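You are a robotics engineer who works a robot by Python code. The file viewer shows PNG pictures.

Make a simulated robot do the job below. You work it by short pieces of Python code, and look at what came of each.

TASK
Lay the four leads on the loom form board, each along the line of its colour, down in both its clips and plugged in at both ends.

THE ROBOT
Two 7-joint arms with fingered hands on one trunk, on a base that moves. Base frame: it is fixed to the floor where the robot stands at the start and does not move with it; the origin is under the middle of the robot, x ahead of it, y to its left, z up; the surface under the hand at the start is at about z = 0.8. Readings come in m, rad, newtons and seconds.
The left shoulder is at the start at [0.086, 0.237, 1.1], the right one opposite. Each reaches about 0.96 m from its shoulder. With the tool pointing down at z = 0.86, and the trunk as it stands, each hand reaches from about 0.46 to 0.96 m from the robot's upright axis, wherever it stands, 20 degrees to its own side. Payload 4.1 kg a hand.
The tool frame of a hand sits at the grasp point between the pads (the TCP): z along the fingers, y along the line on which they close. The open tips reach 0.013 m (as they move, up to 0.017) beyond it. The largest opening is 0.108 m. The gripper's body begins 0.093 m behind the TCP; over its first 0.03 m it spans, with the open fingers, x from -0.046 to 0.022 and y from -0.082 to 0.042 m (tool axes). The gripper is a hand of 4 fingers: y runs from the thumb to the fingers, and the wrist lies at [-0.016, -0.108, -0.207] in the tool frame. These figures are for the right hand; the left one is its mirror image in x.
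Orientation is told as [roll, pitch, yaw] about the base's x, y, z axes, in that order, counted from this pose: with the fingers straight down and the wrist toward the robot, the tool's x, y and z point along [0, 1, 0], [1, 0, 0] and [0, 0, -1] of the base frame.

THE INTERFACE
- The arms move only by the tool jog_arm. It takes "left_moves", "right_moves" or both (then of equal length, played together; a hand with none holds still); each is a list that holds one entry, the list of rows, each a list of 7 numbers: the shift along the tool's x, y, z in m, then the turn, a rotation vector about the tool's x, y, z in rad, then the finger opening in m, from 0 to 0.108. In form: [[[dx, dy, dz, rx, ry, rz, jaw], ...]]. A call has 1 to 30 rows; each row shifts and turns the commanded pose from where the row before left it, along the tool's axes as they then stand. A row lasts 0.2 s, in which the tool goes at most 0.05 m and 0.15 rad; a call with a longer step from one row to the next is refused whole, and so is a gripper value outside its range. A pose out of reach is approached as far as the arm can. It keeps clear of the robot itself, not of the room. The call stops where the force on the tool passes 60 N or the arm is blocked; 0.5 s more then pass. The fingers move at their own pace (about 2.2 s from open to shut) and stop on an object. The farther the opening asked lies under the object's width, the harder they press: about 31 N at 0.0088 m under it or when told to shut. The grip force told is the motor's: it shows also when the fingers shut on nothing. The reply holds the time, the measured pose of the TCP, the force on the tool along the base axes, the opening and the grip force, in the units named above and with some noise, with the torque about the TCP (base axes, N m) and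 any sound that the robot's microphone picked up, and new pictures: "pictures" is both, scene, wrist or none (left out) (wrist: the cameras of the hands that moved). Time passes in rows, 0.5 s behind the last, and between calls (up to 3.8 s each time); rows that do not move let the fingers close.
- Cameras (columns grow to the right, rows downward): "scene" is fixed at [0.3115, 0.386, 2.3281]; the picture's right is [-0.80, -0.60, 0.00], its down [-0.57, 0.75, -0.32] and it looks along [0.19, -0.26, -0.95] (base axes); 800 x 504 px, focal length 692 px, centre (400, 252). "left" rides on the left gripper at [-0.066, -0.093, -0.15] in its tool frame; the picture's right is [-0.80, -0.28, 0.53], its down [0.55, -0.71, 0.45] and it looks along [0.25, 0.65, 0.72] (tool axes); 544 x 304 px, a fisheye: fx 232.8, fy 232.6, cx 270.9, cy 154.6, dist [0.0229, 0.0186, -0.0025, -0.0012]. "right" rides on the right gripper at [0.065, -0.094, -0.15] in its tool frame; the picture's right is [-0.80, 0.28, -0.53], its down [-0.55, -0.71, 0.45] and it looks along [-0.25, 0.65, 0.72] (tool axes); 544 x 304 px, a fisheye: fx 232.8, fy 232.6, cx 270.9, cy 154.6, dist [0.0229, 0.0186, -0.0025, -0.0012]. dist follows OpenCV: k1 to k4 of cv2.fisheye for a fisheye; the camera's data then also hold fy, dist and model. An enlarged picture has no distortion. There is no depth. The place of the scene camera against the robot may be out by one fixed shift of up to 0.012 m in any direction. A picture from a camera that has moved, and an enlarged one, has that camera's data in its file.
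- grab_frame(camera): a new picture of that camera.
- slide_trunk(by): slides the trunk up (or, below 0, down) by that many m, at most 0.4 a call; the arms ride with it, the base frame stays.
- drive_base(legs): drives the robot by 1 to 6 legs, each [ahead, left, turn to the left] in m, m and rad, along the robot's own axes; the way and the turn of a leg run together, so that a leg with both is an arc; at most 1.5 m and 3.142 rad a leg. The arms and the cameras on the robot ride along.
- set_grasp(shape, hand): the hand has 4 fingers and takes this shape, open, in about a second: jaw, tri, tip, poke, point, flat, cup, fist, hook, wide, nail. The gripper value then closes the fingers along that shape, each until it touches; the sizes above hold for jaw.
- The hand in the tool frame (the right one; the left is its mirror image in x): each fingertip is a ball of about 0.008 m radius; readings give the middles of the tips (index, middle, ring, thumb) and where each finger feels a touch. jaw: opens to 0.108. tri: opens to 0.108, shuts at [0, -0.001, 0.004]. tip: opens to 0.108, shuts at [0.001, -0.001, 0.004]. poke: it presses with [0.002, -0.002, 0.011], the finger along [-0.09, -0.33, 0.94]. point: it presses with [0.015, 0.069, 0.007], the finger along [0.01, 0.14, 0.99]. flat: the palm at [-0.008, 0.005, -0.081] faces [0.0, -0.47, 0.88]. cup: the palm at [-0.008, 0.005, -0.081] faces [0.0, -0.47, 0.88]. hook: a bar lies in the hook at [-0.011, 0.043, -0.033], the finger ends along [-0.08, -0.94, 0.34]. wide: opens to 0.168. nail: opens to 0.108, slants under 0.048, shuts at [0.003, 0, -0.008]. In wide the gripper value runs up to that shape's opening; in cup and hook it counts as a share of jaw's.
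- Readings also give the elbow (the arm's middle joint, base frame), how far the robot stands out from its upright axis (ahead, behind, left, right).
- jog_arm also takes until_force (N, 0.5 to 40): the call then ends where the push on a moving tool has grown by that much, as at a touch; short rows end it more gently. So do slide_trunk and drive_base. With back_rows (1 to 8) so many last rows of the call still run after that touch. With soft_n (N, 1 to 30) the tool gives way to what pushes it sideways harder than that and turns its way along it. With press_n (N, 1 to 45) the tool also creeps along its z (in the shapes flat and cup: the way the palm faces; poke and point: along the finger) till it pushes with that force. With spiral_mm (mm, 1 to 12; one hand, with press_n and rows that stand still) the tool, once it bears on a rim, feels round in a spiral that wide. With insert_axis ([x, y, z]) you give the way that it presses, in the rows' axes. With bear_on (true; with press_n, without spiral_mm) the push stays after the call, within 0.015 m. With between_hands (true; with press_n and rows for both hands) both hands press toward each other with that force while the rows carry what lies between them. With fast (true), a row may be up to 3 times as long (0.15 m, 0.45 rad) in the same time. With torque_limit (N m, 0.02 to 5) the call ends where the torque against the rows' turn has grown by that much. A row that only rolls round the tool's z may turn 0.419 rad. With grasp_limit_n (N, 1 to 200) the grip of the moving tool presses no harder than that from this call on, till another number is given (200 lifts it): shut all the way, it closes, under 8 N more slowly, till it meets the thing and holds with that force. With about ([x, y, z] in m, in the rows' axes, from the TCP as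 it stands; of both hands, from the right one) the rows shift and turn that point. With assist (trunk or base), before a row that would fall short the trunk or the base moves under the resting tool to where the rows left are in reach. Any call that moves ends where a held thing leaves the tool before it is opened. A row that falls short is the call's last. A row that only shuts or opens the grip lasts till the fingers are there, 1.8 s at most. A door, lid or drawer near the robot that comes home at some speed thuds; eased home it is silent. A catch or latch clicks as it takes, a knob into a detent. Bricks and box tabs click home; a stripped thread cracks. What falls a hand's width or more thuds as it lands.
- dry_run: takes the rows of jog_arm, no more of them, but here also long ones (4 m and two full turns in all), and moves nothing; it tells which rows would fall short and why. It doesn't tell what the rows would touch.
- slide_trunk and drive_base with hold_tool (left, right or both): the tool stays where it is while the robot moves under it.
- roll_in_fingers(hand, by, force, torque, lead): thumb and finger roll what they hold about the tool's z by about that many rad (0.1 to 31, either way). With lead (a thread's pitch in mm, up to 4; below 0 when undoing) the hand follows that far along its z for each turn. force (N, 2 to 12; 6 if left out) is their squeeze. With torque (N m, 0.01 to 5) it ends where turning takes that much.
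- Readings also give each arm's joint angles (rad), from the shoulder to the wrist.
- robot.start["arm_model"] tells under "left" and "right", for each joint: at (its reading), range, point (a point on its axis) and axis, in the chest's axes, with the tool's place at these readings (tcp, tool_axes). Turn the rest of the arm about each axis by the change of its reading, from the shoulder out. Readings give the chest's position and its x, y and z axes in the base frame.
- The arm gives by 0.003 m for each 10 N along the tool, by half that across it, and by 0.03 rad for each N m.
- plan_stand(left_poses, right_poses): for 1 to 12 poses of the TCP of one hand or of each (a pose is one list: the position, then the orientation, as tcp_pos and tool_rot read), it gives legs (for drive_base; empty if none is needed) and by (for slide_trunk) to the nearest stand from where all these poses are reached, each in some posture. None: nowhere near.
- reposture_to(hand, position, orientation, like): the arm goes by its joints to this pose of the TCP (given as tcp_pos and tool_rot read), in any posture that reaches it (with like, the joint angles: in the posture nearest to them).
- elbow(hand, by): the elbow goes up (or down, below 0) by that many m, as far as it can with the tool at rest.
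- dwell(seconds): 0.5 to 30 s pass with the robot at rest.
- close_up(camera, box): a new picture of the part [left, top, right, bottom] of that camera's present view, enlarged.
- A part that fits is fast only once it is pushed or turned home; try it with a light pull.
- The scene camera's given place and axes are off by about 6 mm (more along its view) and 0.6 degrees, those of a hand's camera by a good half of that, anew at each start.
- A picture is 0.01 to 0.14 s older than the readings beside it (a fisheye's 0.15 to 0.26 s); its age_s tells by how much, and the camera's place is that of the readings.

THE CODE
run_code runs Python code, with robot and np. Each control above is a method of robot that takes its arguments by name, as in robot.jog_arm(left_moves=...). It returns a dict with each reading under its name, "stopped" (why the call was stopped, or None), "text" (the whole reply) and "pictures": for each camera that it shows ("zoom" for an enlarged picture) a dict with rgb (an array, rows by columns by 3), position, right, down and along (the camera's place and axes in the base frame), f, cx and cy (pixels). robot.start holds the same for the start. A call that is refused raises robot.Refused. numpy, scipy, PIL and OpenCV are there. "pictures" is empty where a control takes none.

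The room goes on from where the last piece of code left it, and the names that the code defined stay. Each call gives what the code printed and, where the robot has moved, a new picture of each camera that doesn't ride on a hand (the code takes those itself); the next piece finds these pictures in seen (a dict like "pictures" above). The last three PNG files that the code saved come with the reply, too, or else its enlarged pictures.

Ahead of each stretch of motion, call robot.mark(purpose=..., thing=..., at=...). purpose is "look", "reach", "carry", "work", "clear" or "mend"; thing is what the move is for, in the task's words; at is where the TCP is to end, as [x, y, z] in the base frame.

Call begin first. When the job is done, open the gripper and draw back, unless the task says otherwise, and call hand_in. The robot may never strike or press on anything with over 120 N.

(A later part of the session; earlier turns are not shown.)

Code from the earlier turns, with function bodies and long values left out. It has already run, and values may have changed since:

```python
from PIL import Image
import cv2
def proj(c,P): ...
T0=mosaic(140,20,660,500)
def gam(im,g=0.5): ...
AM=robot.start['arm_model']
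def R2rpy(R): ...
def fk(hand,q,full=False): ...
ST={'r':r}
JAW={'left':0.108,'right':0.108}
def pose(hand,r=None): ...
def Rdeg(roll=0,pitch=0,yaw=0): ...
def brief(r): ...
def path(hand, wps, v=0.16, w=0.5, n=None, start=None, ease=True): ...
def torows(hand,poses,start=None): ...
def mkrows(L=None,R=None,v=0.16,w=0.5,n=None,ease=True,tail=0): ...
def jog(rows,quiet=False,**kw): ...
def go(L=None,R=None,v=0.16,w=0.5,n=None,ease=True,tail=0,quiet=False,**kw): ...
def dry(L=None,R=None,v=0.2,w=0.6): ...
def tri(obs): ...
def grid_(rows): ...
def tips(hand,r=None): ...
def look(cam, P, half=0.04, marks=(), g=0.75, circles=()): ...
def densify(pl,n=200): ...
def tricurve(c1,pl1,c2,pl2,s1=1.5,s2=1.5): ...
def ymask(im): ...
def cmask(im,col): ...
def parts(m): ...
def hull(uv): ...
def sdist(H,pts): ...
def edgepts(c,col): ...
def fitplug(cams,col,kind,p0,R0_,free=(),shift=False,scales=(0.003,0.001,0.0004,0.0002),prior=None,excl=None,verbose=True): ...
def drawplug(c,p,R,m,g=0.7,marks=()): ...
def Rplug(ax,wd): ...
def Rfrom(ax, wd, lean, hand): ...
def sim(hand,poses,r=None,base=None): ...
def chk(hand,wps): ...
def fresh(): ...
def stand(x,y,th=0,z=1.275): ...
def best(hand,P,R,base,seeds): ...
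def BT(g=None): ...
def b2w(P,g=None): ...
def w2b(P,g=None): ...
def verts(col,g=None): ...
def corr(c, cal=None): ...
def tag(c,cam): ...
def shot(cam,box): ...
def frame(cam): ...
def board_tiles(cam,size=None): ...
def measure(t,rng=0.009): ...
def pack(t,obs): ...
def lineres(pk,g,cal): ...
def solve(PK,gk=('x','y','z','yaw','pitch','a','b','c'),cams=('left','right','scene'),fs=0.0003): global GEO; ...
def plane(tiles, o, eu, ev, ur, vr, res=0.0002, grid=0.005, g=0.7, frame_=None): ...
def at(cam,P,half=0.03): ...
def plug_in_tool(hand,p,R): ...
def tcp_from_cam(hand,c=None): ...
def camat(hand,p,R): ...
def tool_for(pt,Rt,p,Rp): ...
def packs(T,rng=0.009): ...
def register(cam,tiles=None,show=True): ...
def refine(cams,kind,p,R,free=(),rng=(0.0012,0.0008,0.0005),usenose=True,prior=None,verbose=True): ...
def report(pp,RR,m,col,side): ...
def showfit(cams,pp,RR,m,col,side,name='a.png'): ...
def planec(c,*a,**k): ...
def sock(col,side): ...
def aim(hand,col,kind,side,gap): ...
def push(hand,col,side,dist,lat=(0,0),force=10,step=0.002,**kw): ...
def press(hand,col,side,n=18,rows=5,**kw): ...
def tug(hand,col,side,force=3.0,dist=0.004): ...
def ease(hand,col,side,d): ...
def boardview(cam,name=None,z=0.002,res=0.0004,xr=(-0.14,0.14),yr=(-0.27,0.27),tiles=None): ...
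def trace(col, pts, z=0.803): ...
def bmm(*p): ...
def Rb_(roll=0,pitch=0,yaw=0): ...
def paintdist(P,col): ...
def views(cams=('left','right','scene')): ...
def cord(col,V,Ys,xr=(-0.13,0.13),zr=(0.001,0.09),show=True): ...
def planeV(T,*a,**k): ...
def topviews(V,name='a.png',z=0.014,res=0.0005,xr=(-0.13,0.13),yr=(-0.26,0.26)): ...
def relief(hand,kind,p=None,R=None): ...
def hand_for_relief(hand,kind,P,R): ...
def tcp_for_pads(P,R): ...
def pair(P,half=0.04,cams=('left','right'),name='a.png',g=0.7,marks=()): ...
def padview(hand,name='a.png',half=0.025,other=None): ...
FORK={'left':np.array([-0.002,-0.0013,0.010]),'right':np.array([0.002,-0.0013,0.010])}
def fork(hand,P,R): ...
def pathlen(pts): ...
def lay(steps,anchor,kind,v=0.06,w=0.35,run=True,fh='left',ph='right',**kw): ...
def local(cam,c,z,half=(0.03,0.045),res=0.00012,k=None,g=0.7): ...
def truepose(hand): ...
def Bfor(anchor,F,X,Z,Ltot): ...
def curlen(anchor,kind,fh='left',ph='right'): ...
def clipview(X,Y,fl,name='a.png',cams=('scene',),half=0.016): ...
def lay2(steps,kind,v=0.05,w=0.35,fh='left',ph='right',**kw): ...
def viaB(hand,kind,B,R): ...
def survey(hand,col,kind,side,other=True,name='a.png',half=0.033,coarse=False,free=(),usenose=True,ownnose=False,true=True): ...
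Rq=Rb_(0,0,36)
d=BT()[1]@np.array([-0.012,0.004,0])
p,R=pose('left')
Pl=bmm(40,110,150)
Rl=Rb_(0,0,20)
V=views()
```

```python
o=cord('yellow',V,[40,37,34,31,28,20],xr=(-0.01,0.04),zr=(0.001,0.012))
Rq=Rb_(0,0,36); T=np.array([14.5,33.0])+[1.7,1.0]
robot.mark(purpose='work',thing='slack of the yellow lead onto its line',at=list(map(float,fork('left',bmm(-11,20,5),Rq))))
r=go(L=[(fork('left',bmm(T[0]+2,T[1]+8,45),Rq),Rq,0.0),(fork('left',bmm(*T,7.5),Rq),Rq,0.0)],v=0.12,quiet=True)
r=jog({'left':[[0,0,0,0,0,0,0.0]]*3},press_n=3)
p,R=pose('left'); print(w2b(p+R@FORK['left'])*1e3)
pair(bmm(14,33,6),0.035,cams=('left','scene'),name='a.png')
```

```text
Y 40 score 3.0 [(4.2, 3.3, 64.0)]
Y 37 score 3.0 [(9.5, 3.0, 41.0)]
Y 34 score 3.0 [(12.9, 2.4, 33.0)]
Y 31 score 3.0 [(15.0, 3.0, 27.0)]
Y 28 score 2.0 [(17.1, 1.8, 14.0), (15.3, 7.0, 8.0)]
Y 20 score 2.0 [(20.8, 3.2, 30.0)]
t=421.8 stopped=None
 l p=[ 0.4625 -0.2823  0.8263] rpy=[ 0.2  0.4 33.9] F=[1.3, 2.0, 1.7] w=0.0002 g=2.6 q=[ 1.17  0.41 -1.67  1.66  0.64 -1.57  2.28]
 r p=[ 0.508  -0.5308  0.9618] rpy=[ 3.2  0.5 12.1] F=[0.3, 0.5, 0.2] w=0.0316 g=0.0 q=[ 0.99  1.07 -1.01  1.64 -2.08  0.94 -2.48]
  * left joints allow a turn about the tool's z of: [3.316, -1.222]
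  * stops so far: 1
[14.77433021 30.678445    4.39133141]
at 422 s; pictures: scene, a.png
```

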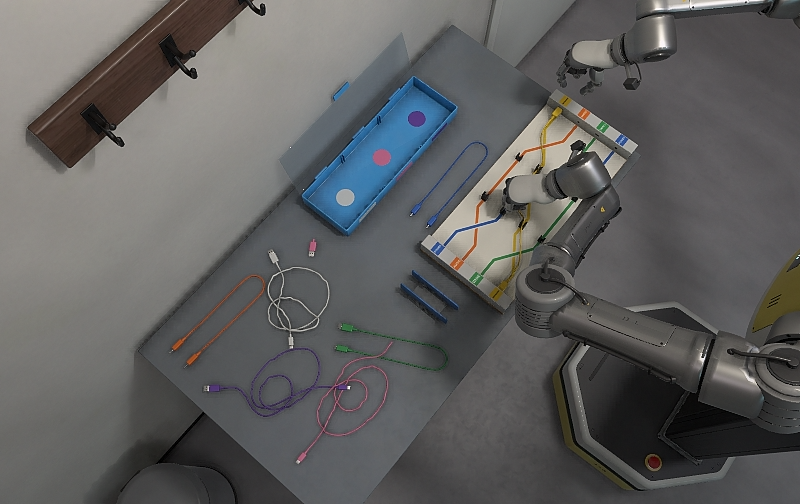

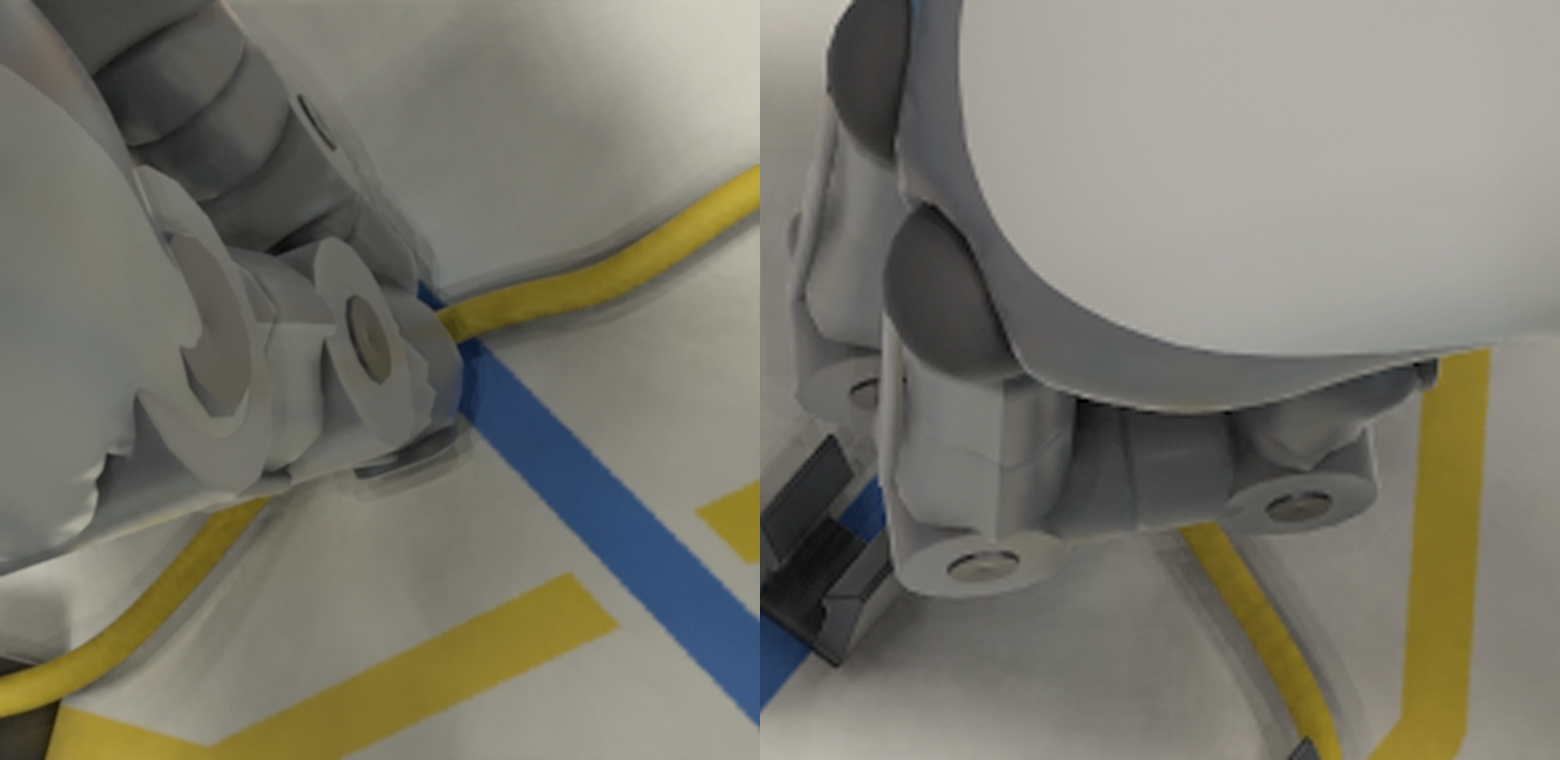

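```python
p,R=pose('left'); d=BT()[1]@np.array([-0.027,-0.008,0])
r=go(L=[(p+d,R,0.0)],v=0.025,press_n=3,quiet=True)
p,R=pose('left'); Pl=np.array([0.50,-0.02,0.98]); Rl=Rdeg(0,0,36)
robot.mark(purpose='clear',thing='yellow lead',at=list(map(float,Pl)))
r=go(L=[(p+[0,0,0.04],R,0.0),(p+[0.02,0.08,0.11],R,0.0),(Pl,Rl,0.0)],v=0.16)
V=views(); topviews(V,'b.png',z=0.008)
o=cord('yellow',V,[160,140,120,100,85,55,45,35,25,15,5,-5,-15,-30,-45,-55,-85,-100,-130,-160])
```

```text
t=427.0 stopped=None
 l p=[ 0.4989 -0.0183  0.9815] rpy=[-0.2 -0.2 36. ] F=[-0.7, 1.0, -0.4] w=0.0002 g=1.9 q=[ 1.23  1.1  -1.51  2.02  0.74 -1.45  1.99]
 r p=[ 0.5082 -0.53    0.9618] rpy=[ 3.2  0.5 12.1] F=[0.1, -0.6, -0.7] w=0.0316 g=0.1 q=[ 0.99  1.07 -1.01  1.64 -2.08  0.94 -2.48]
  * left joints allow a turn about the tool's z of: [1.222, -1.396]
  * stops so far: 1
Y 160 score 1.0 []
Y 140 score 1.0 []
Y 120 score 2.0 [(-74.6, 11.4, 34.0)]
Y 100 score 2.0 [(-50.7, 21.6, 16.0)]
Y 85 score 1.4 [(-34.5, 21.6, 64.0)]
Y 55 score 2.0 [(-20.6, 10.9, 57.0)]
Y 45 score 2.0 [(-11.4, 5.6, 48.0)]
Y 35 score 1.4 [(-17.7, 27.0, 94.0)]
Y 25 score 2.0 [(1.7, 3.5, 37.0)]
Y 15 score 2.0 [(4.5, 4.4, 41.0)]
Y 5 score 2.0 [(8.4, 3.5, 40.0)]
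Y -5 score 2.0 [(15.7, 4.3, 57.0)]
Y -15 score 2.0 [(22.1, 6.2, 56.0)]
Y -30 score 2.0 [(26.5, 5.1, 41.0)]
Y -45 score 1.4 [(22.5, 27.6, 117.0)]
Y -55 score 1.0 []
Y -85 score 2.0 [(31.0, 10.4, 52.0)]
Y -100 score 2.0 [(38.4, 6.0, 36.0)]
Y -130 score 2.0 [(63.8, 3.0, 42.0)]
Y -160 score 2.0 [(81.7, 9.1, 71.0)]
at 430 s; pictures: scene, b.png
```

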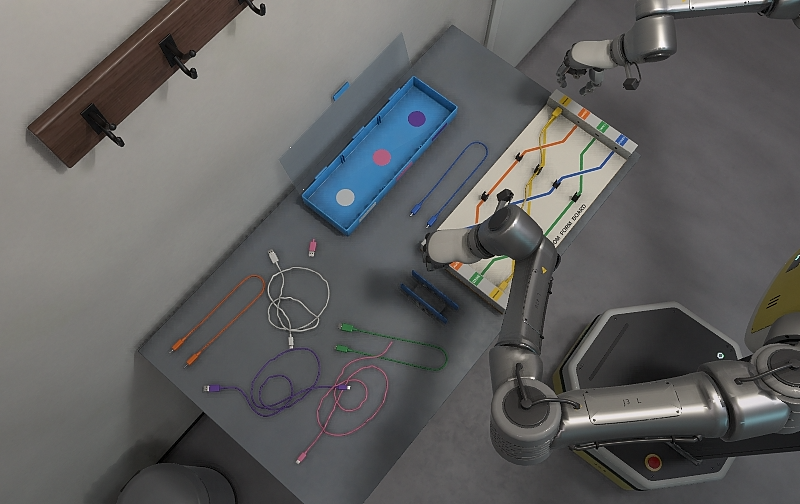

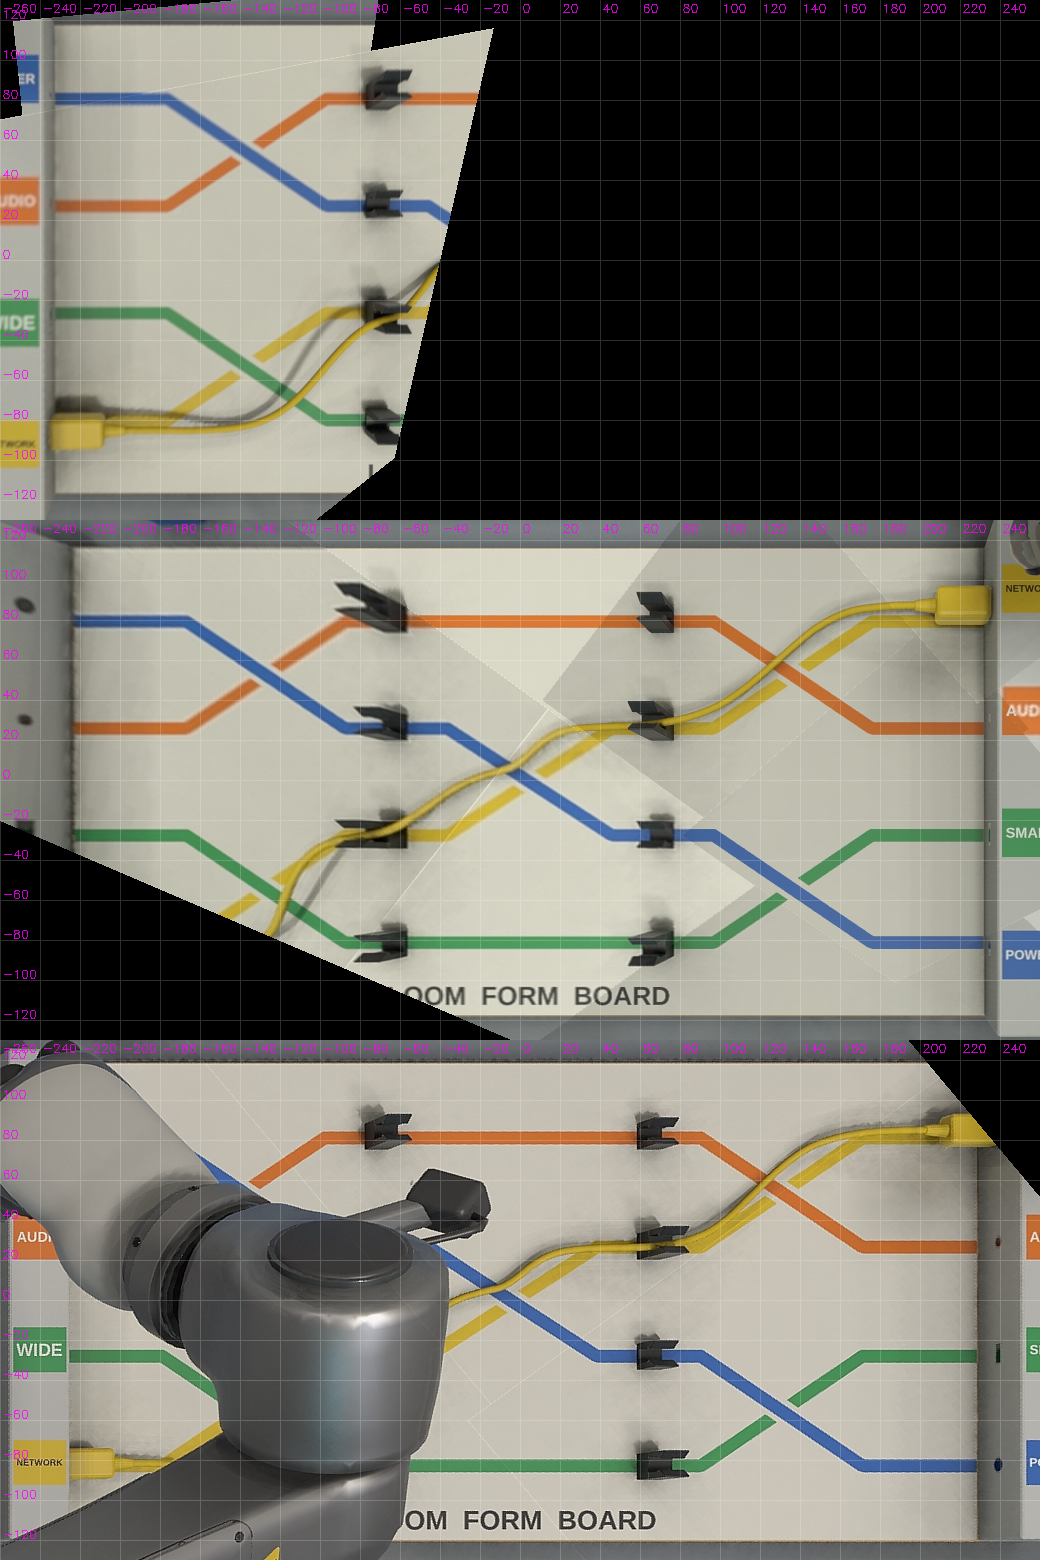

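```python
clipview(-27.6,68.4,11.5,'a.png',cams=('left','right'),half=0.02)
clipview(27.6,-68.4,11.5,'b.png',cams=('scene','right'),half=0.02)
TT=[]
f=frame('scene'); 
c0=proj(f,np.array([0.72,0.33,0.8]))
for du in(-120,-40,40):
    for dv in(-85,-30,25):
        TT.append(shot('scene',[c0[0]+du-3,c0[1]+dv-3,c0[0]+du+85,c0[1]+dv+60]))
```

```text
at 441 s; pictures: a.png, b.png
```

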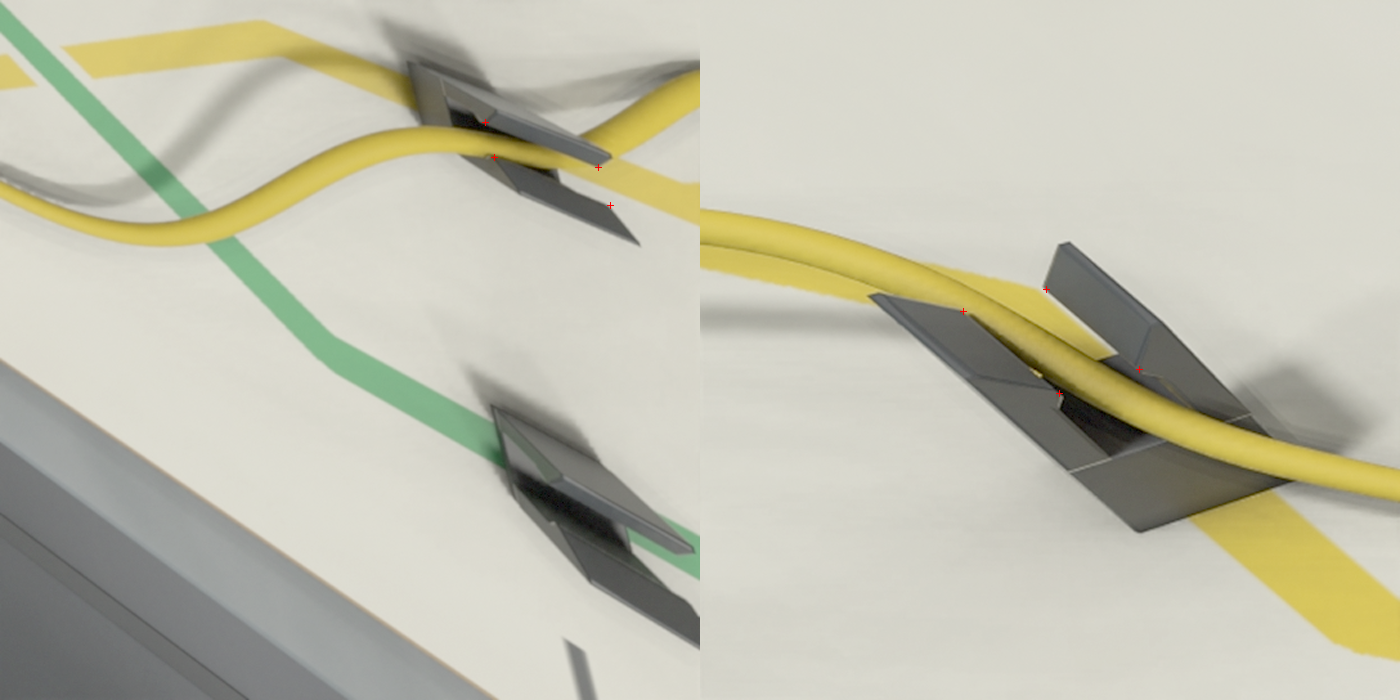

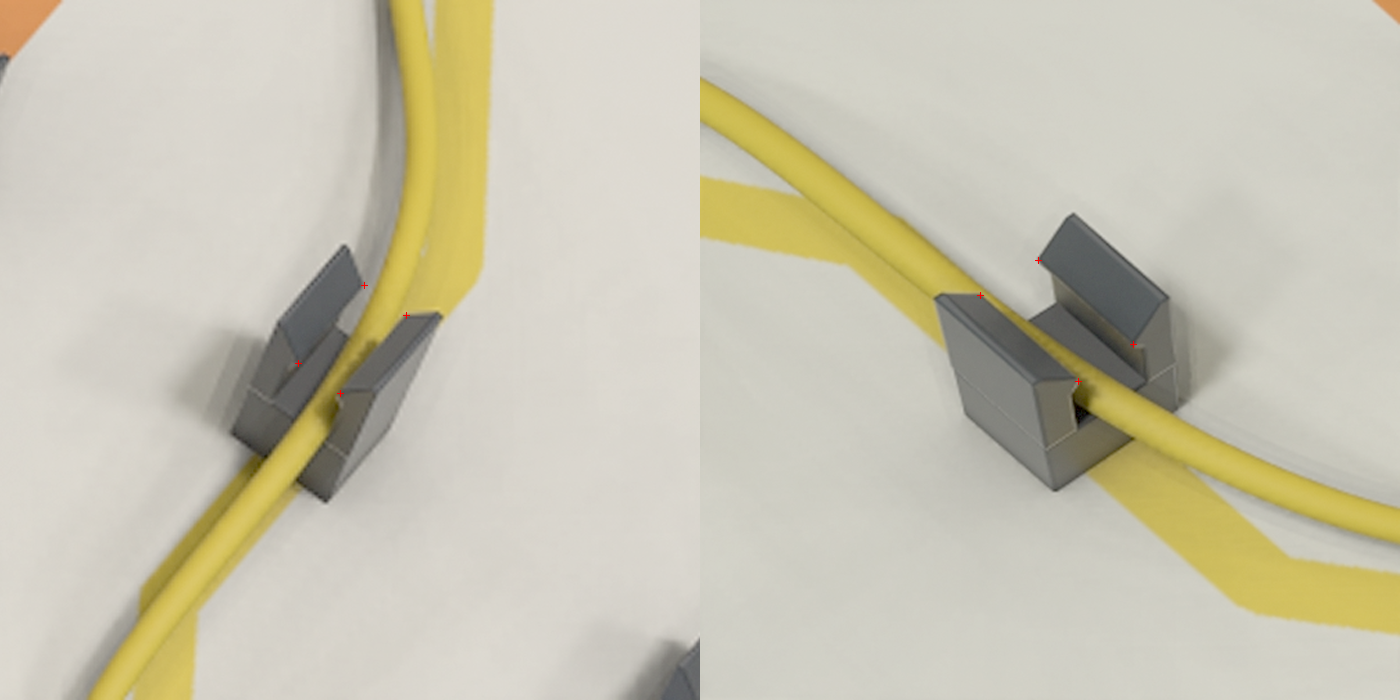

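```python
def wplane(tiles,z,xr,yr,res=0.0003,grid=0.01,g=0.6):
    # world top view: up = +x, right = -y
    xs=np.arange(xr[1],xr[0],-res)-res/2; ys=np.arange(yr[1],yr[0],-res)-res/2
    Y,X=np.meshgrid(ys,xs); P=np.stack([X,Y,np.full_like(X,z)],-1); out=np.zeros(X.shape+(3,),np.uint8)
    for t in tiles:
        t=corr(t); uv=(proj(t,P)-0.5).astype(np.float32); h,w=t['rgb'].shape[:2]
        m=(uv[...,0]>=0)&(uv[...,0]<w-1)&(uv[...,1]>=0)&(uv[...,1]<h-1)&(((P-t['position'])@t['along'])>0)
        if m.any(): out[m]=cv2.remap(gam(t['rgb'],g),uv[...,0],uv[...,1],cv2.INTER_CUBIC)[m]
    o2=out.copy(); k=max(1,int(round(45*res/grid)))
    for a in range(int(np.ceil(yr[0]/grid)),int(np.floor(yr[1]/grid))+1):
        j=int(round((yr[1]-a*grid)/res)); cv2.line(o2,(j,0),(j,out.shape[0]),(255,255,255),1)
        if a%k==0: cv2.putText(out,'%g'%round(a*grid*1e3,1),(j+2,12),0,0.4,(255,255,0),1)
    for a in range(int(np.ceil(xr[0]/grid)),int(np.floor(xr[1]/grid))+1):
        i=int(round((xr[1]-a*grid)/res)); cv2.line(o2,(0,i),(out.shape[1],i),(255,255,255),1)
        if a%k==0: cv2.putText(out,'%g'%round(a*grid*1e3,1),(2,i-2),0,0.4,(255,255,0),1)
    return cv2.addWeighted(out,0.85,o2,0.15,0)
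Image.fromarray(wplane(TT,0.803,(0.52,0.93),(0.08,0.55),res=0.0004,grid=0.02)).save('a.png')
print(type(T0),len(T0),T0[0].keys())
T0t=[tag(dict(t),'scene') if 'cam' not in t else t for t in T0]
Image.fromarray(wplane(T0t,0.803,(0.52,0.93),(0.08,0.55),res=0.0004,grid=0.02)).save('b.png')
```

```text
<class 'list'> 30 dict_keys(['position', 'right', 'down', 'along', 'f', 'cx', 'cy', 'age_s', 'rgb'])
at 441 s; pictures: a.png, b.png
```

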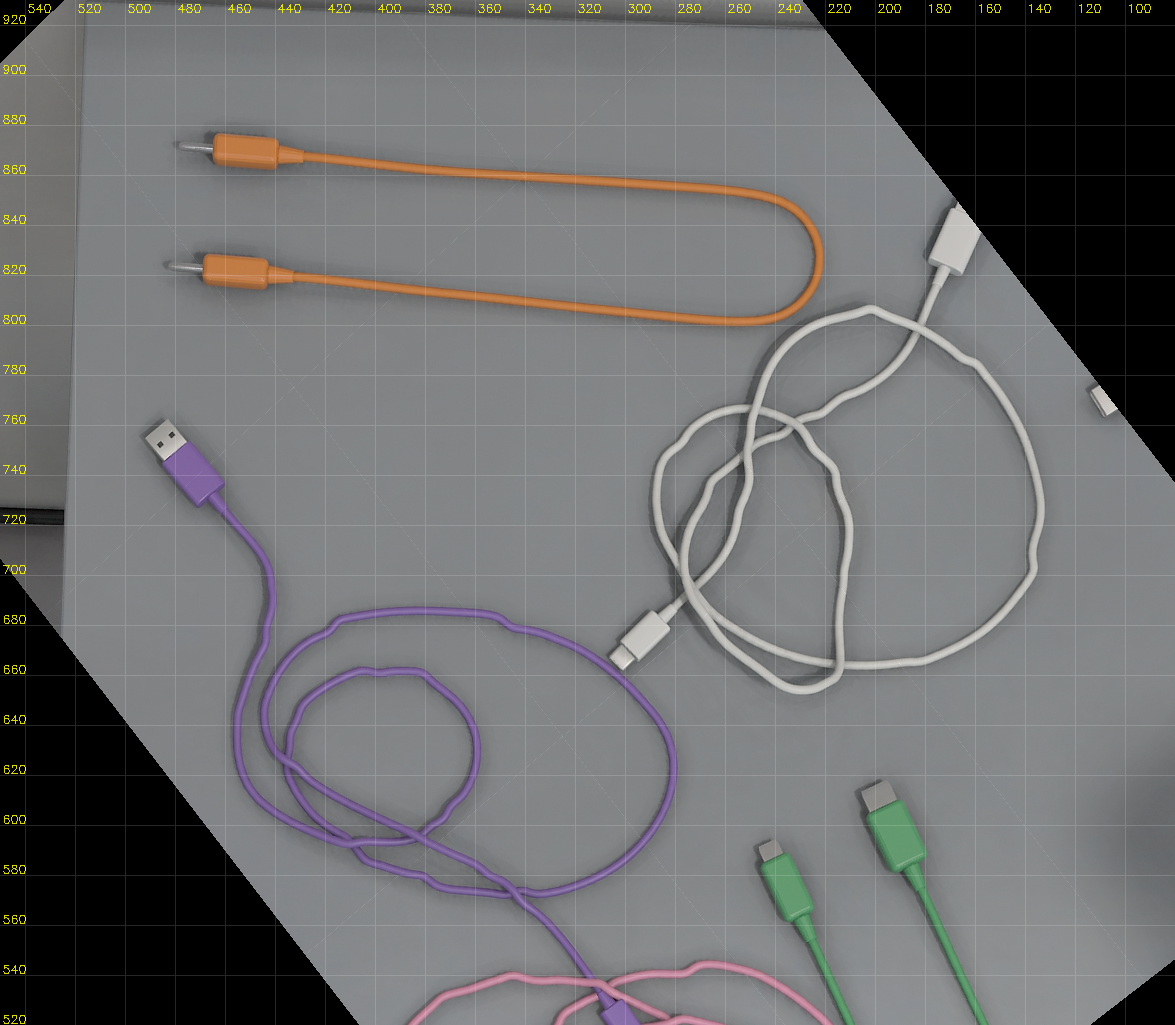

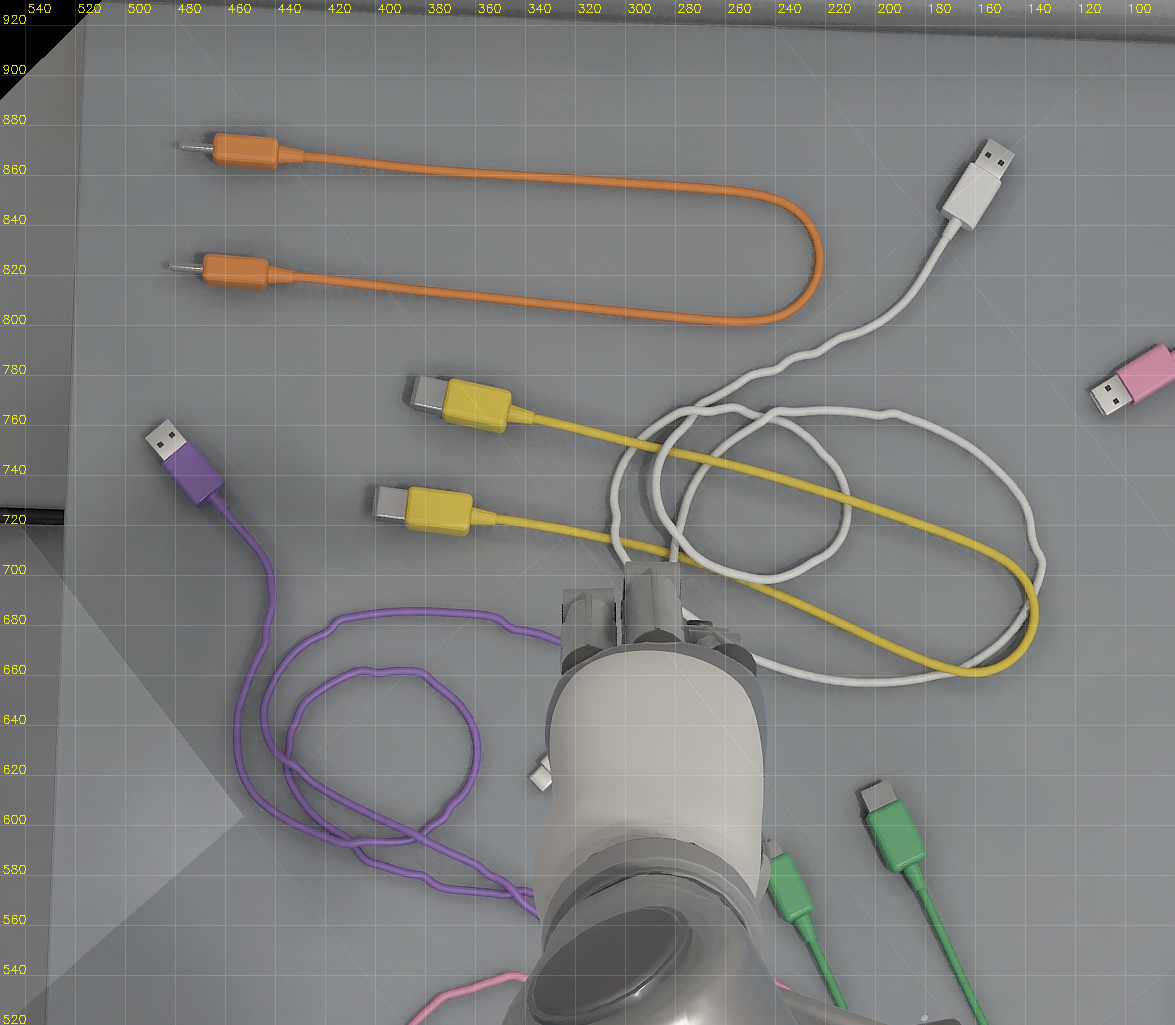

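```python
print(np.array(AM['right']['range']).round(2).T); print(np.array(AM['left']['range']).round(2).T)
r=ST['r']; print(r['text'])
qL=np.array(r['left_joint angles']); qR=np.array(r['right_joint angles']); qN=np.array([1,.9,-.7,1.7,1.1,-1.3,.8])
for b in [(0,0.0),(0,0.08),(-0.02,0.12)]:
    B=stand(*b); print(b)
    print(' white',best('left',(0.675,0.291,0.805),Rdeg(0,0,45),B,[qL]))
    print(' orangeA',best('left',(0.822,0.455,0.813),Rdeg(0,0,-5),B,[qL]))
    print(' hang',best('left',(0.62,b[1]+0.15,1.44),Rdeg(0,0,-5),B,[qL]))
    for rl,yw in((68,-4),(68,-30),(60,-20),(75,-40),(68,20)):
        print(' grab',rl,yw,best('right',(0.62,b[1]+0.15,0.98),Rdeg(rl,0,yw),B,[qR,qN]))
```

```text
[[-1.15 -0.4  -2.57  0.03 -2.86 -2.01 -3.  ]
 [ 2.97  2.57  2.57  2.51  2.86  2.01  3.  ]]
[[-1.15 -0.4  -2.57  0.03 -2.86 -2.01 -3.  ]
 [ 2.97  2.57  2.57  2.51  2.86  2.01  3.  ]]
clock: 427.0
left_tcp_pos: [0.4989, -0.0183, 0.9815]
left_tool_rot: [-0.003, -0.003, 0.628]
left_wrist_force: [-0.7, 1.0, -0.4]
left_torque: [0.0, -0.02, 0.04]
left_gripper_width: 0.0002
left_grasp_force: 1.9
left_shape: tip
left_fingertips: [[-0.0015, 0.0036, 0.0042], [0.0094, -0.0041, -0.0532], [0.0272, -0.0073, -0.0606], [-0.0014, -0.0072, 0.0042]]
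left_joint angles: [1.225, 1.1, -1.508, 2.025, 0.745, -1.449, 1.988]
left_elbow: [0.2008, 0.2034, 1.2704]
right_tcp_pos: [0.5082, -0.53, 0.9618]
right_tool_rot: [0.056, 0.008, 0.211]
right_wrist_force: [0.1, -0.6, -0.7]
right_torque: [0.01, -0.01, 0.03]
right_gripper_width: 0.0316
right_grasp_force: 0.1
right_shape: tip
right_fingertips: [[0.0004, 0.0229, 0.0042], [-0.0087, -0.004, -0.0504], [-0.0272, -0.008, -0.0594], [-0.0005, -0.0232, 0.0029]]
right_joint angles: [0.988, 1.072, -1.012, 1.639, -2.075, 0.944, -2.484]
right_elbow: [0.1782, -0.821, 1.2172]
left joints allow a turn about the tool's z of: [1.222, -1.396]
trunk travel left (down, up): [-0.783, 0.157]
robot x, y, heading: [-0.1613, -0.3027, 0.003]
stands out: [0.721, 0.289, 0.581, 0.592]
chest position: [-0.1553, -0.3053, 1.2743]
chest axes: [[1.0, 0.0006, -0.0045], [-0.0006, 1.0, 0.0002], [0.0045, -0.0002, 1.0]]
stops so far: 1
(0, 0.0)
 white ['e0.000 m0.61 el1.12 [ 0.9  0.8 -1.4  1.6  0.5 -1.4  2. ]']
 orangeA ['e0.000 m0.56 el1.16 [ 1.1  0.7 -1.4  0.6  1.7 -0.5 -0. ]']
 hang ['e0.000 m0.51 el1.52 [ 2.1  1.1 -1.3  1.8  1.7 -1.5  1.1]']
 grab 68 -4 ['e0.000 m0.32 el0.98 [ 0.6  0.3 -0.6  1.6 -2.5  0.6 -1.8]', 'e0.000 m0.55 el0.94 [ 0.4  0.1 -0.8  1.8  0.2 -0.7  1.6]']
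 grab 68 -30 ['e0.014 m0.05 el1.37 [ 1.9 -0.  -2.3  1.7 -2.8  1.3  0.9]', 'e0.000 m0.35 el0.92 [ 0.3 -0.1 -0.8  1.7 -0.6 -0.9  2.1]']
 grab 60 -20 ['e0.078 m0.05 el1.27 [ 1.5  0.4 -1.7  1.8 -2.8  1.1 -0.1]', 'e0.000 m0.46 el0.94 [ 0.4  0.1 -0.8  1.8 -0.2 -1.   1.9]']
 grab 75 -40 ['e0.000 m0.08 el1.33 [ 1.8 -0.1 -2.2  1.7 -2.8  1.5  0.9]', 'e0.000 m0.25 el0.92 [ 0.2 -0.2 -0.8  1.6 -0.9 -0.8  2.4]']
 grab 68 20 ['e0.000 m0.13 el1.00 [ 0.7  0.3 -0.7  1.2 -1.5  0.6 -2.9]', 'e0.000 m0.73 el1.00 [ 0.7  0.3 -0.8  1.6  1.1 -0.6  0.9]']
(0, 0.08)
 white ['e0.000 m0.51 el1.11 [ 0.9  0.7 -1.4  1.6  0.5 -1.5  2.1]']
 orangeA ['e0.000 m0.87 el1.17 [ 1.1  0.8 -1.6  0.9  1.3 -0.4  0.6]']
 hang ['e0.000 m0.51 el1.52 [ 2.1  1.1 -1.3  1.8  1.7 -1.5  1.1]']
 grab 68 -4 ['e0.000 m0.32 el0.98 [ 0.6  0.3 -0.6  1.6 -2.5  0.6 -1.8]', 'e0.000 m0.55 el0.94 [ 0.4  0.1 -0.8  1.8  0.2 -0.7  1.6]']
 grab 68 -30 ['e0.014 m0.05 el1.37 [ 1.9 -0.  -2.3  1.7 -2.8  1.3  0.9]', 'e0.000 m0.35 el0.92 [ 0.3 -0.1 -0.8  1.7 -0.6 -0.9  2.1]']
 grab 60 -20 ['e0.078 m0.05 el1.27 [ 1.5  0.4 -1.7  1.8 -2.8  1.1 -0.1]', 'e0.000 m0.46 el0.94 [ 0.4  0.1 -0.8  1.8 -0.2 -1.   1.9]']
 grab 75 -40 ['e0.000 m0.08 el1.33 [ 1.8 -0.1 -2.2  1.7 -2.8  1.5  0.9]', 'e0.000 m0.25 el0.92 [ 0.2 -0.2 -0.8  1.6 -0.9 -0.8  2.4]']
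 grab 68 20 ['e0.000 m0.13 el1.00 [ 0.7  0.3 -0.7  1.2 -1.5  0.6 -2.9]', 'e0.000 m0.73 el1.00 [ 0.7  0.3 -0.8  1.6  1.1 -0.6  0.9]']
(-0.02, 0.12)
 white ['e0.000 m0.51 el1.10 [ 1.   0.6 -1.4  1.5  0.5 -1.5  2.1]']
 orangeA ['e0.000 m0.77 el1.16 [ 1.1  0.6 -1.5  0.8  1.3 -0.5  0.6]']
 hang ['e0.000 m0.52 el1.52 [ 2.1  1.1 -1.3  1.7  1.6 -1.5  1. ]']
 grab 68 -4 ['e0.000 m0.37 el0.99 [ 0.6  0.3 -0.7  1.5 -2.5  0.5 -1.8]', 'e0.000 m0.55 el0.95 [ 0.5  0.1 -0.8  1.7  0.2 -0.7  1.6]']
 grab 68 -30 ['e0.018 m0.05 el1.36 [ 1.9 -0.  -2.3  1.7 -2.8  1.2  0.9]', 'e0.000 m0.34 el0.92 [ 0.4 -0.1 -0.8  1.6 -0.5 -0.8  2.1]']
 grab 60 -20 ['e0.077 m0.05 el1.21 [ 1.3  0.5 -1.5  1.8 -2.8  1.  -0.3]', 'e0.000 m0.46 el0.94 [ 0.5  0.1 -0.8  1.7 -0.2 -0.9  1.9]']
 grab 75 -40 ['e0.000 m0.05 el1.33 [ 1.8 -0.  -2.2  1.6 -2.8  1.4  0.8]', 'e0.000 m0.24 el0.92 [ 0.3 -0.2 -0.7  1.5 -0.9 -0.8  2.4]']
 grab 68 20 ['e0.000 m0.06 el1.01 [ 0.7  0.2 -0.6  1.2 -1.5  0.7 -2.9]', 'e0.000 m0.72 el1.01 [ 0.7  0.3 -0.8  1.6  1.2 -0.6  0.9]']
at 441 s; pictures: none, as the robot has not moved
```

```python
robot.mark(purpose='mend',thing='small plug of the white cable, moved while freeing the yellow lead',at=[0.675,0.291,0.805])
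r=robot.drive_base(legs=[[0.162,0.382,-0.003]]); ST['r']=r; brief(r)
r=robot.set_grasp(shape='nail',hand='left'); ST['r']=r; JAW['left']=0.108; brief(r); print(r['left_fingertips'])
WP=np.array([0.675,0.291,0.803])
z1=at('left',WP,0.04); z2=at('scene',WP,0.04)
Image.fromarray(np.hstack([wplane([z],0.8035,(0.64,0.71),(0.255,0.325),res=0.0001,grid=0.005) for z in (z1,z2)])).save('a.png')
```

```text
t=444.1 stopped=None
 l p=[0.661  0.3579 0.9813] rpy=[-0.1 -0.2 35.9] F=[-0.7, -0.6, -0.3] w=0.0002 g=2.3 q=[ 1.22  1.1  -1.51  2.02  0.74 -1.45  1.99]
 r p=[ 0.6692 -0.1541  0.9609] rpy=[ 3.2  0.5 11.9] F=[0.9, 0.5, -0.4] w=0.0316 g=0.0 q=[ 0.99  1.07 -1.01  1.64 -2.08  0.94 -2.48]
  * stops so far: 1
t=445.1 stopped=None
 l p=[0.661  0.3578 0.9813] rpy=[-0.1 -0.2 35.9] F=[-0.4, 1.0, 0.1] w=0.1022 g=0.1 q=[ 1.22  1.1  -1.51  2.02  0.74 -1.45  1.99]
 r p=[ 0.6692 -0.1542  0.9609] rpy=[ 3.2  0.5 11.9] F=[0.4, 0.1, 0.0] w=0.0316 g=0.1 q=[ 0.99  1.07 -1.01  1.64 -2.08  0.94 -2.48]
  * stops so far: 1
[[-0.0005, 0.054, 0.0046], [0.0089, -0.004, -0.0511], [0.0269, -0.0071, -0.0594], [0.0067, -0.059, 0.0021]]
at 445 s; pictures: scene, a.png
```

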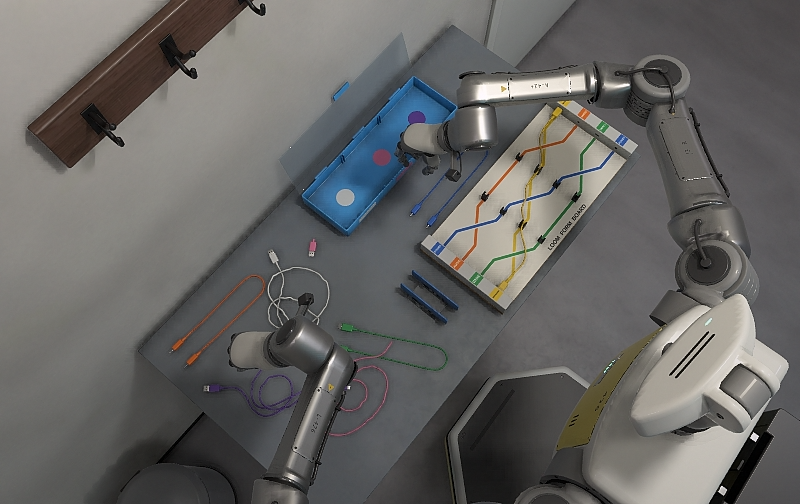

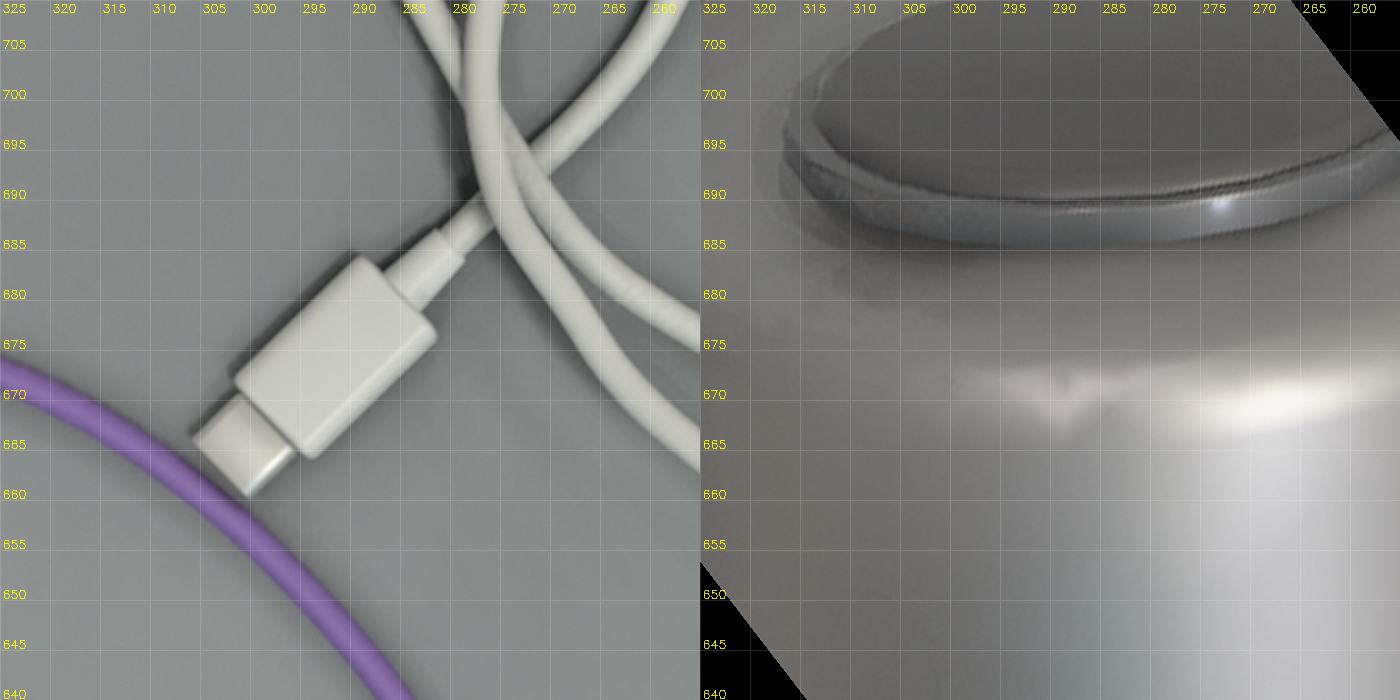

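```python
Rw_=Rdeg(0,0,44); WP=np.array([0.6745,0.2917,0.8028])
r=go(L=[(WP+[0,0.004,0.06],Rw_,0.03),(WP+[0,0,0.027],Rw_,0.022)],v=0.1,tail=3)
print(r['left_fingertips'],tips('left'))
z1=at('left',WP,0.04)
a=wplane([z1],0.8035,(0.64,0.71),(0.255,0.325),res=0.0001,grid=0.005)
b=cv2.resize(gam(z1['rgb'],0.6),None,fx=700/z1['rgb'].shape[0],fy=700/z1['rgb'].shape[0])[:700]
Image.fromarray(np.hstack([a,b])).save('a.png')
```

```text
t=448.7 stopped=None
 l p=[0.6754 0.292  0.8286] rpy=[-0.1 -0.2 44.1] F=[1.0, -0.6, -0.3] w=0.0228 g=0.0 q=[ 1.07  0.76 -1.59  1.69  0.6  -1.45  2.2 ]
 r p=[ 0.6692 -0.1546  0.9608] rpy=[ 3.2  0.5 11.9] F=[-1.0, -0.1, -0.6] w=0.0316 g=0.0 q=[ 0.99  1.07 -1.01  1.64 -2.08  0.94 -2.48]
  * left joints allow a turn about the tool's z of: [3.142, -1.396]
  * stops so far: 1
[[-0.0023, 0.0184, -0.0069], [0.0089, -0.004, -0.0511], [0.0263, -0.008, -0.0596], [-0.0006, -0.0186, -0.0089]] [[0.69019707 0.30312853 0.83557584]
 [0.666154   0.29550855 0.87967467]
 [0.65114905 0.30521316 0.88814119]
 [0.6624195  0.27861582 0.83742612]]
at 449 s; pictures: scene, a.png
```

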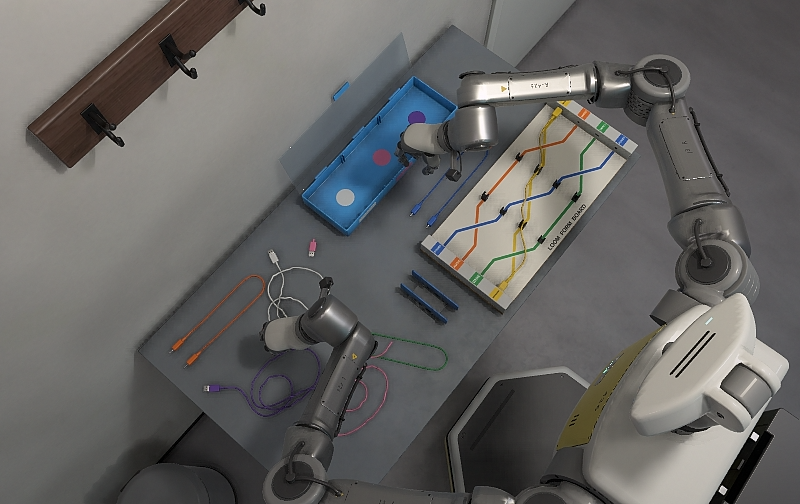

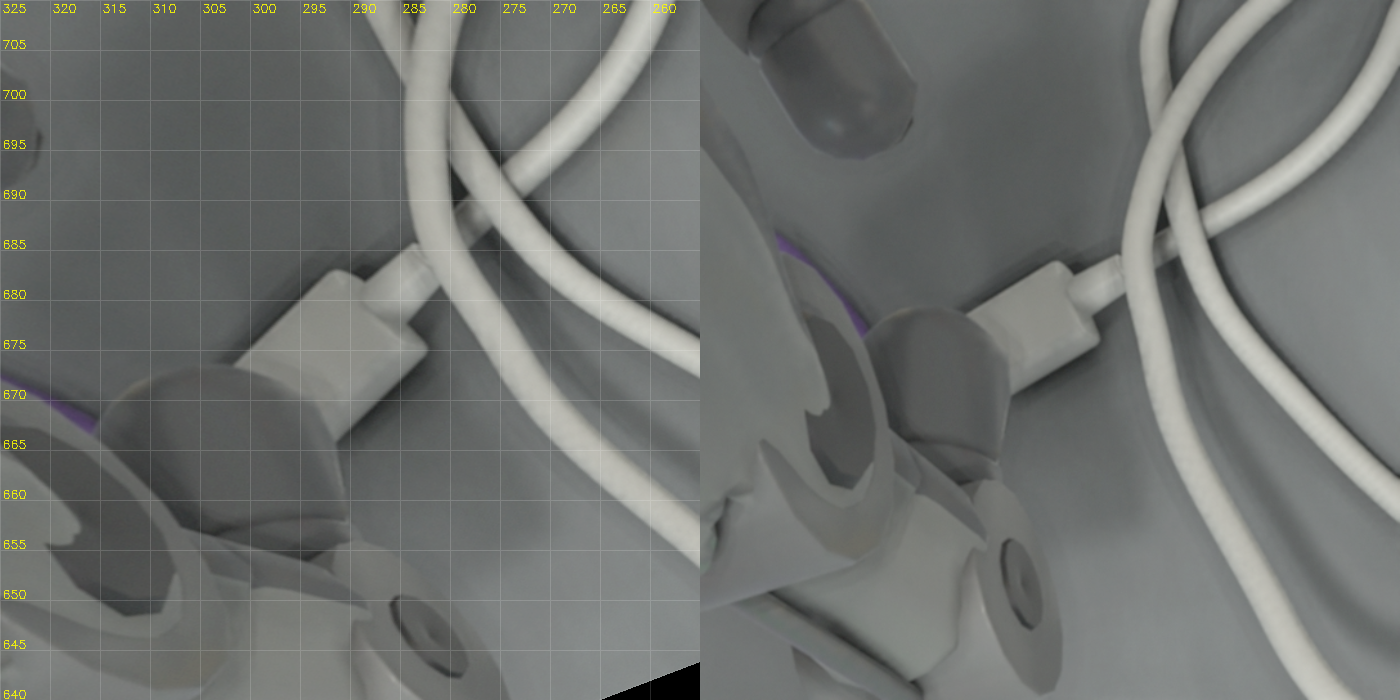

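```python
G=np.array([0.6722,0.2945,0.8055])
r=go(L=[(G,Rw_,0.022)],v=0.05,quiet=True)
r=jog({'left':[[0,0,0,0,0,0,0.022]]*2},press_n=3)
r=jog({'left':[[0,0,0,0,0,0,0.0]]*5},press_n=3,grasp_limit_n=5)
print(r['left_fingertips'])
pair(WP,0.03,cams=('left',),name='a.png')
```

```text
t=450.5 stopped=None
 l p=[0.6711 0.2945 0.8037] rpy=[ 0.2  0.4 44. ] F=[-0.6, -1.0, -0.6] w=0.0228 g=0.2 q=[ 1.04  0.74 -1.6   1.64  0.58 -1.41  2.2 ]
 r p=[ 0.6692 -0.1546  0.9608] rpy=[ 3.2  0.5 11.9] F=[0.4, 0.7, -0.4] w=0.0316 g=0.0 q=[ 0.99  1.07 -1.01  1.64 -2.08  0.94 -2.48]
  * left joints allow a turn about the tool's z of: [2.967, -1.745]
  * stops so far: 1
t=453.1 stopped=None
 l p=[0.6716 0.2945 0.804 ] rpy=[ 0.2  0.4 44. ] F=[-0.2, -0.5, 3.1] w=0.0041 g=4.7 q=[ 1.04  0.74 -1.6   1.64  0.58 -1.41  2.2 ]
 r p=[ 0.6691 -0.1546  0.9608] rpy=[ 3.2  0.5 11.9] F=[0.7, -0.6, -0.8] w=0.0316 g=0.1 q=[ 0.99  1.07 -1.01  1.64 -2.08  0.94 -2.48]
  * left_touch: [[-0.0006, 0.0043, -0.0016], -, -, [0.0022, -0.0073, -0.0006]]
  * left joints allow a turn about the tool's z of: [2.967, -1.745]
  * stops so far: 1
[[-0.0026, 0.0079, -0.0068], [0.0092, -0.0021, -0.0608], [0.0273, -0.0058, -0.0684], [-0.0013, -0.0125, -0.0093]]
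at 453 s; pictures: scene, a.png
```

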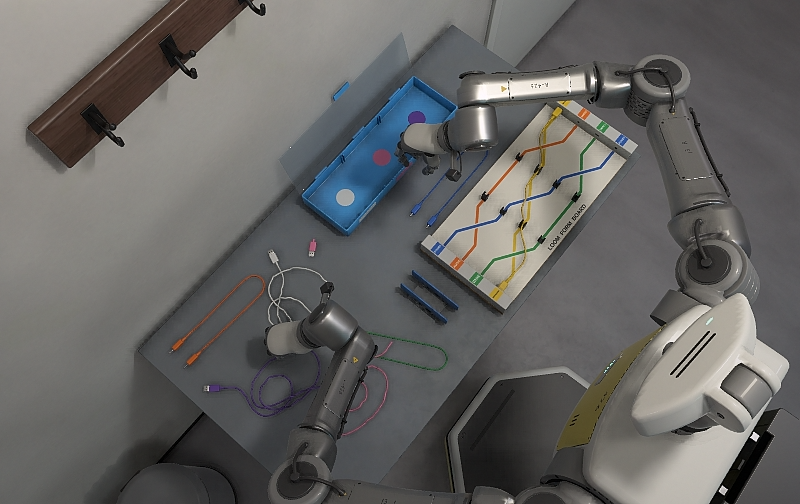

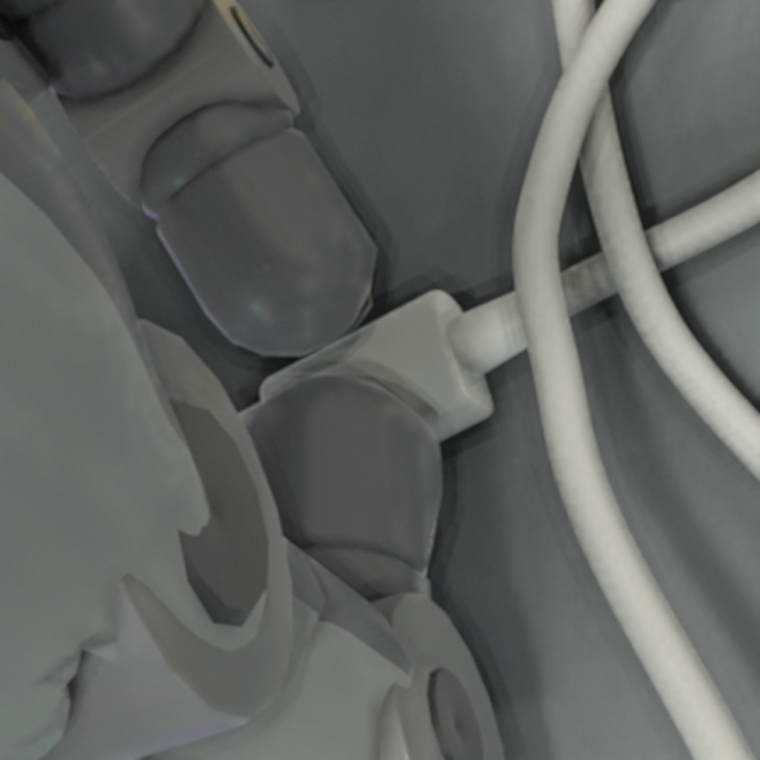

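```python
p,R=pose('left'); D=np.array([-0.047,0.0325,0])
robot.mark(purpose='mend',thing='small plug of the white cable, back to its place',at=list(map(float,p+D+[0,0,0.004])))
r=go(L=[(p+[0,0,0.011],R,0.0),(p+D*0.25+[0,0,0.013],R,0.0),(p+D*0.9+[0,0,0.011],R,0.0),(p+D+[0,0,0.0035],R,0.0)],v=0.04,tail=1)
pair(WP+D*0.6,0.06,cams=('left',),name='a.png')
```

```text
t=454.7 stopped=stopped in row 6 (left hand): the held thing left the tool; the commanded pose is now the measured one
 l p=[0.6574 0.3031 0.815 ] rpy=[ 0.2  0.4 44. ] F=[-0.1, -0.2, -1.0] w=0.0000 g=4.9 q=[ 1.02  0.78 -1.58  1.72  0.57 -1.44  2.2 ]
 r p=[ 0.6704 -0.1552  0.9621] rpy=[ 3.2  0.5 11.9] F=[0.7, -0.6, -0.5] w=0.0316 g=0.1 q=[ 0.99  1.07 -1.01  1.64 -2.08  0.94 -2.48]
  * left joints allow a turn about the tool's z of: [3.316, -1.396]
  * stops so far: 1
  * stopped in row 6 (left hand): the held thing left the tool; the commanded pose is now the measured one
at 455 s; pictures: scene, a.png
```

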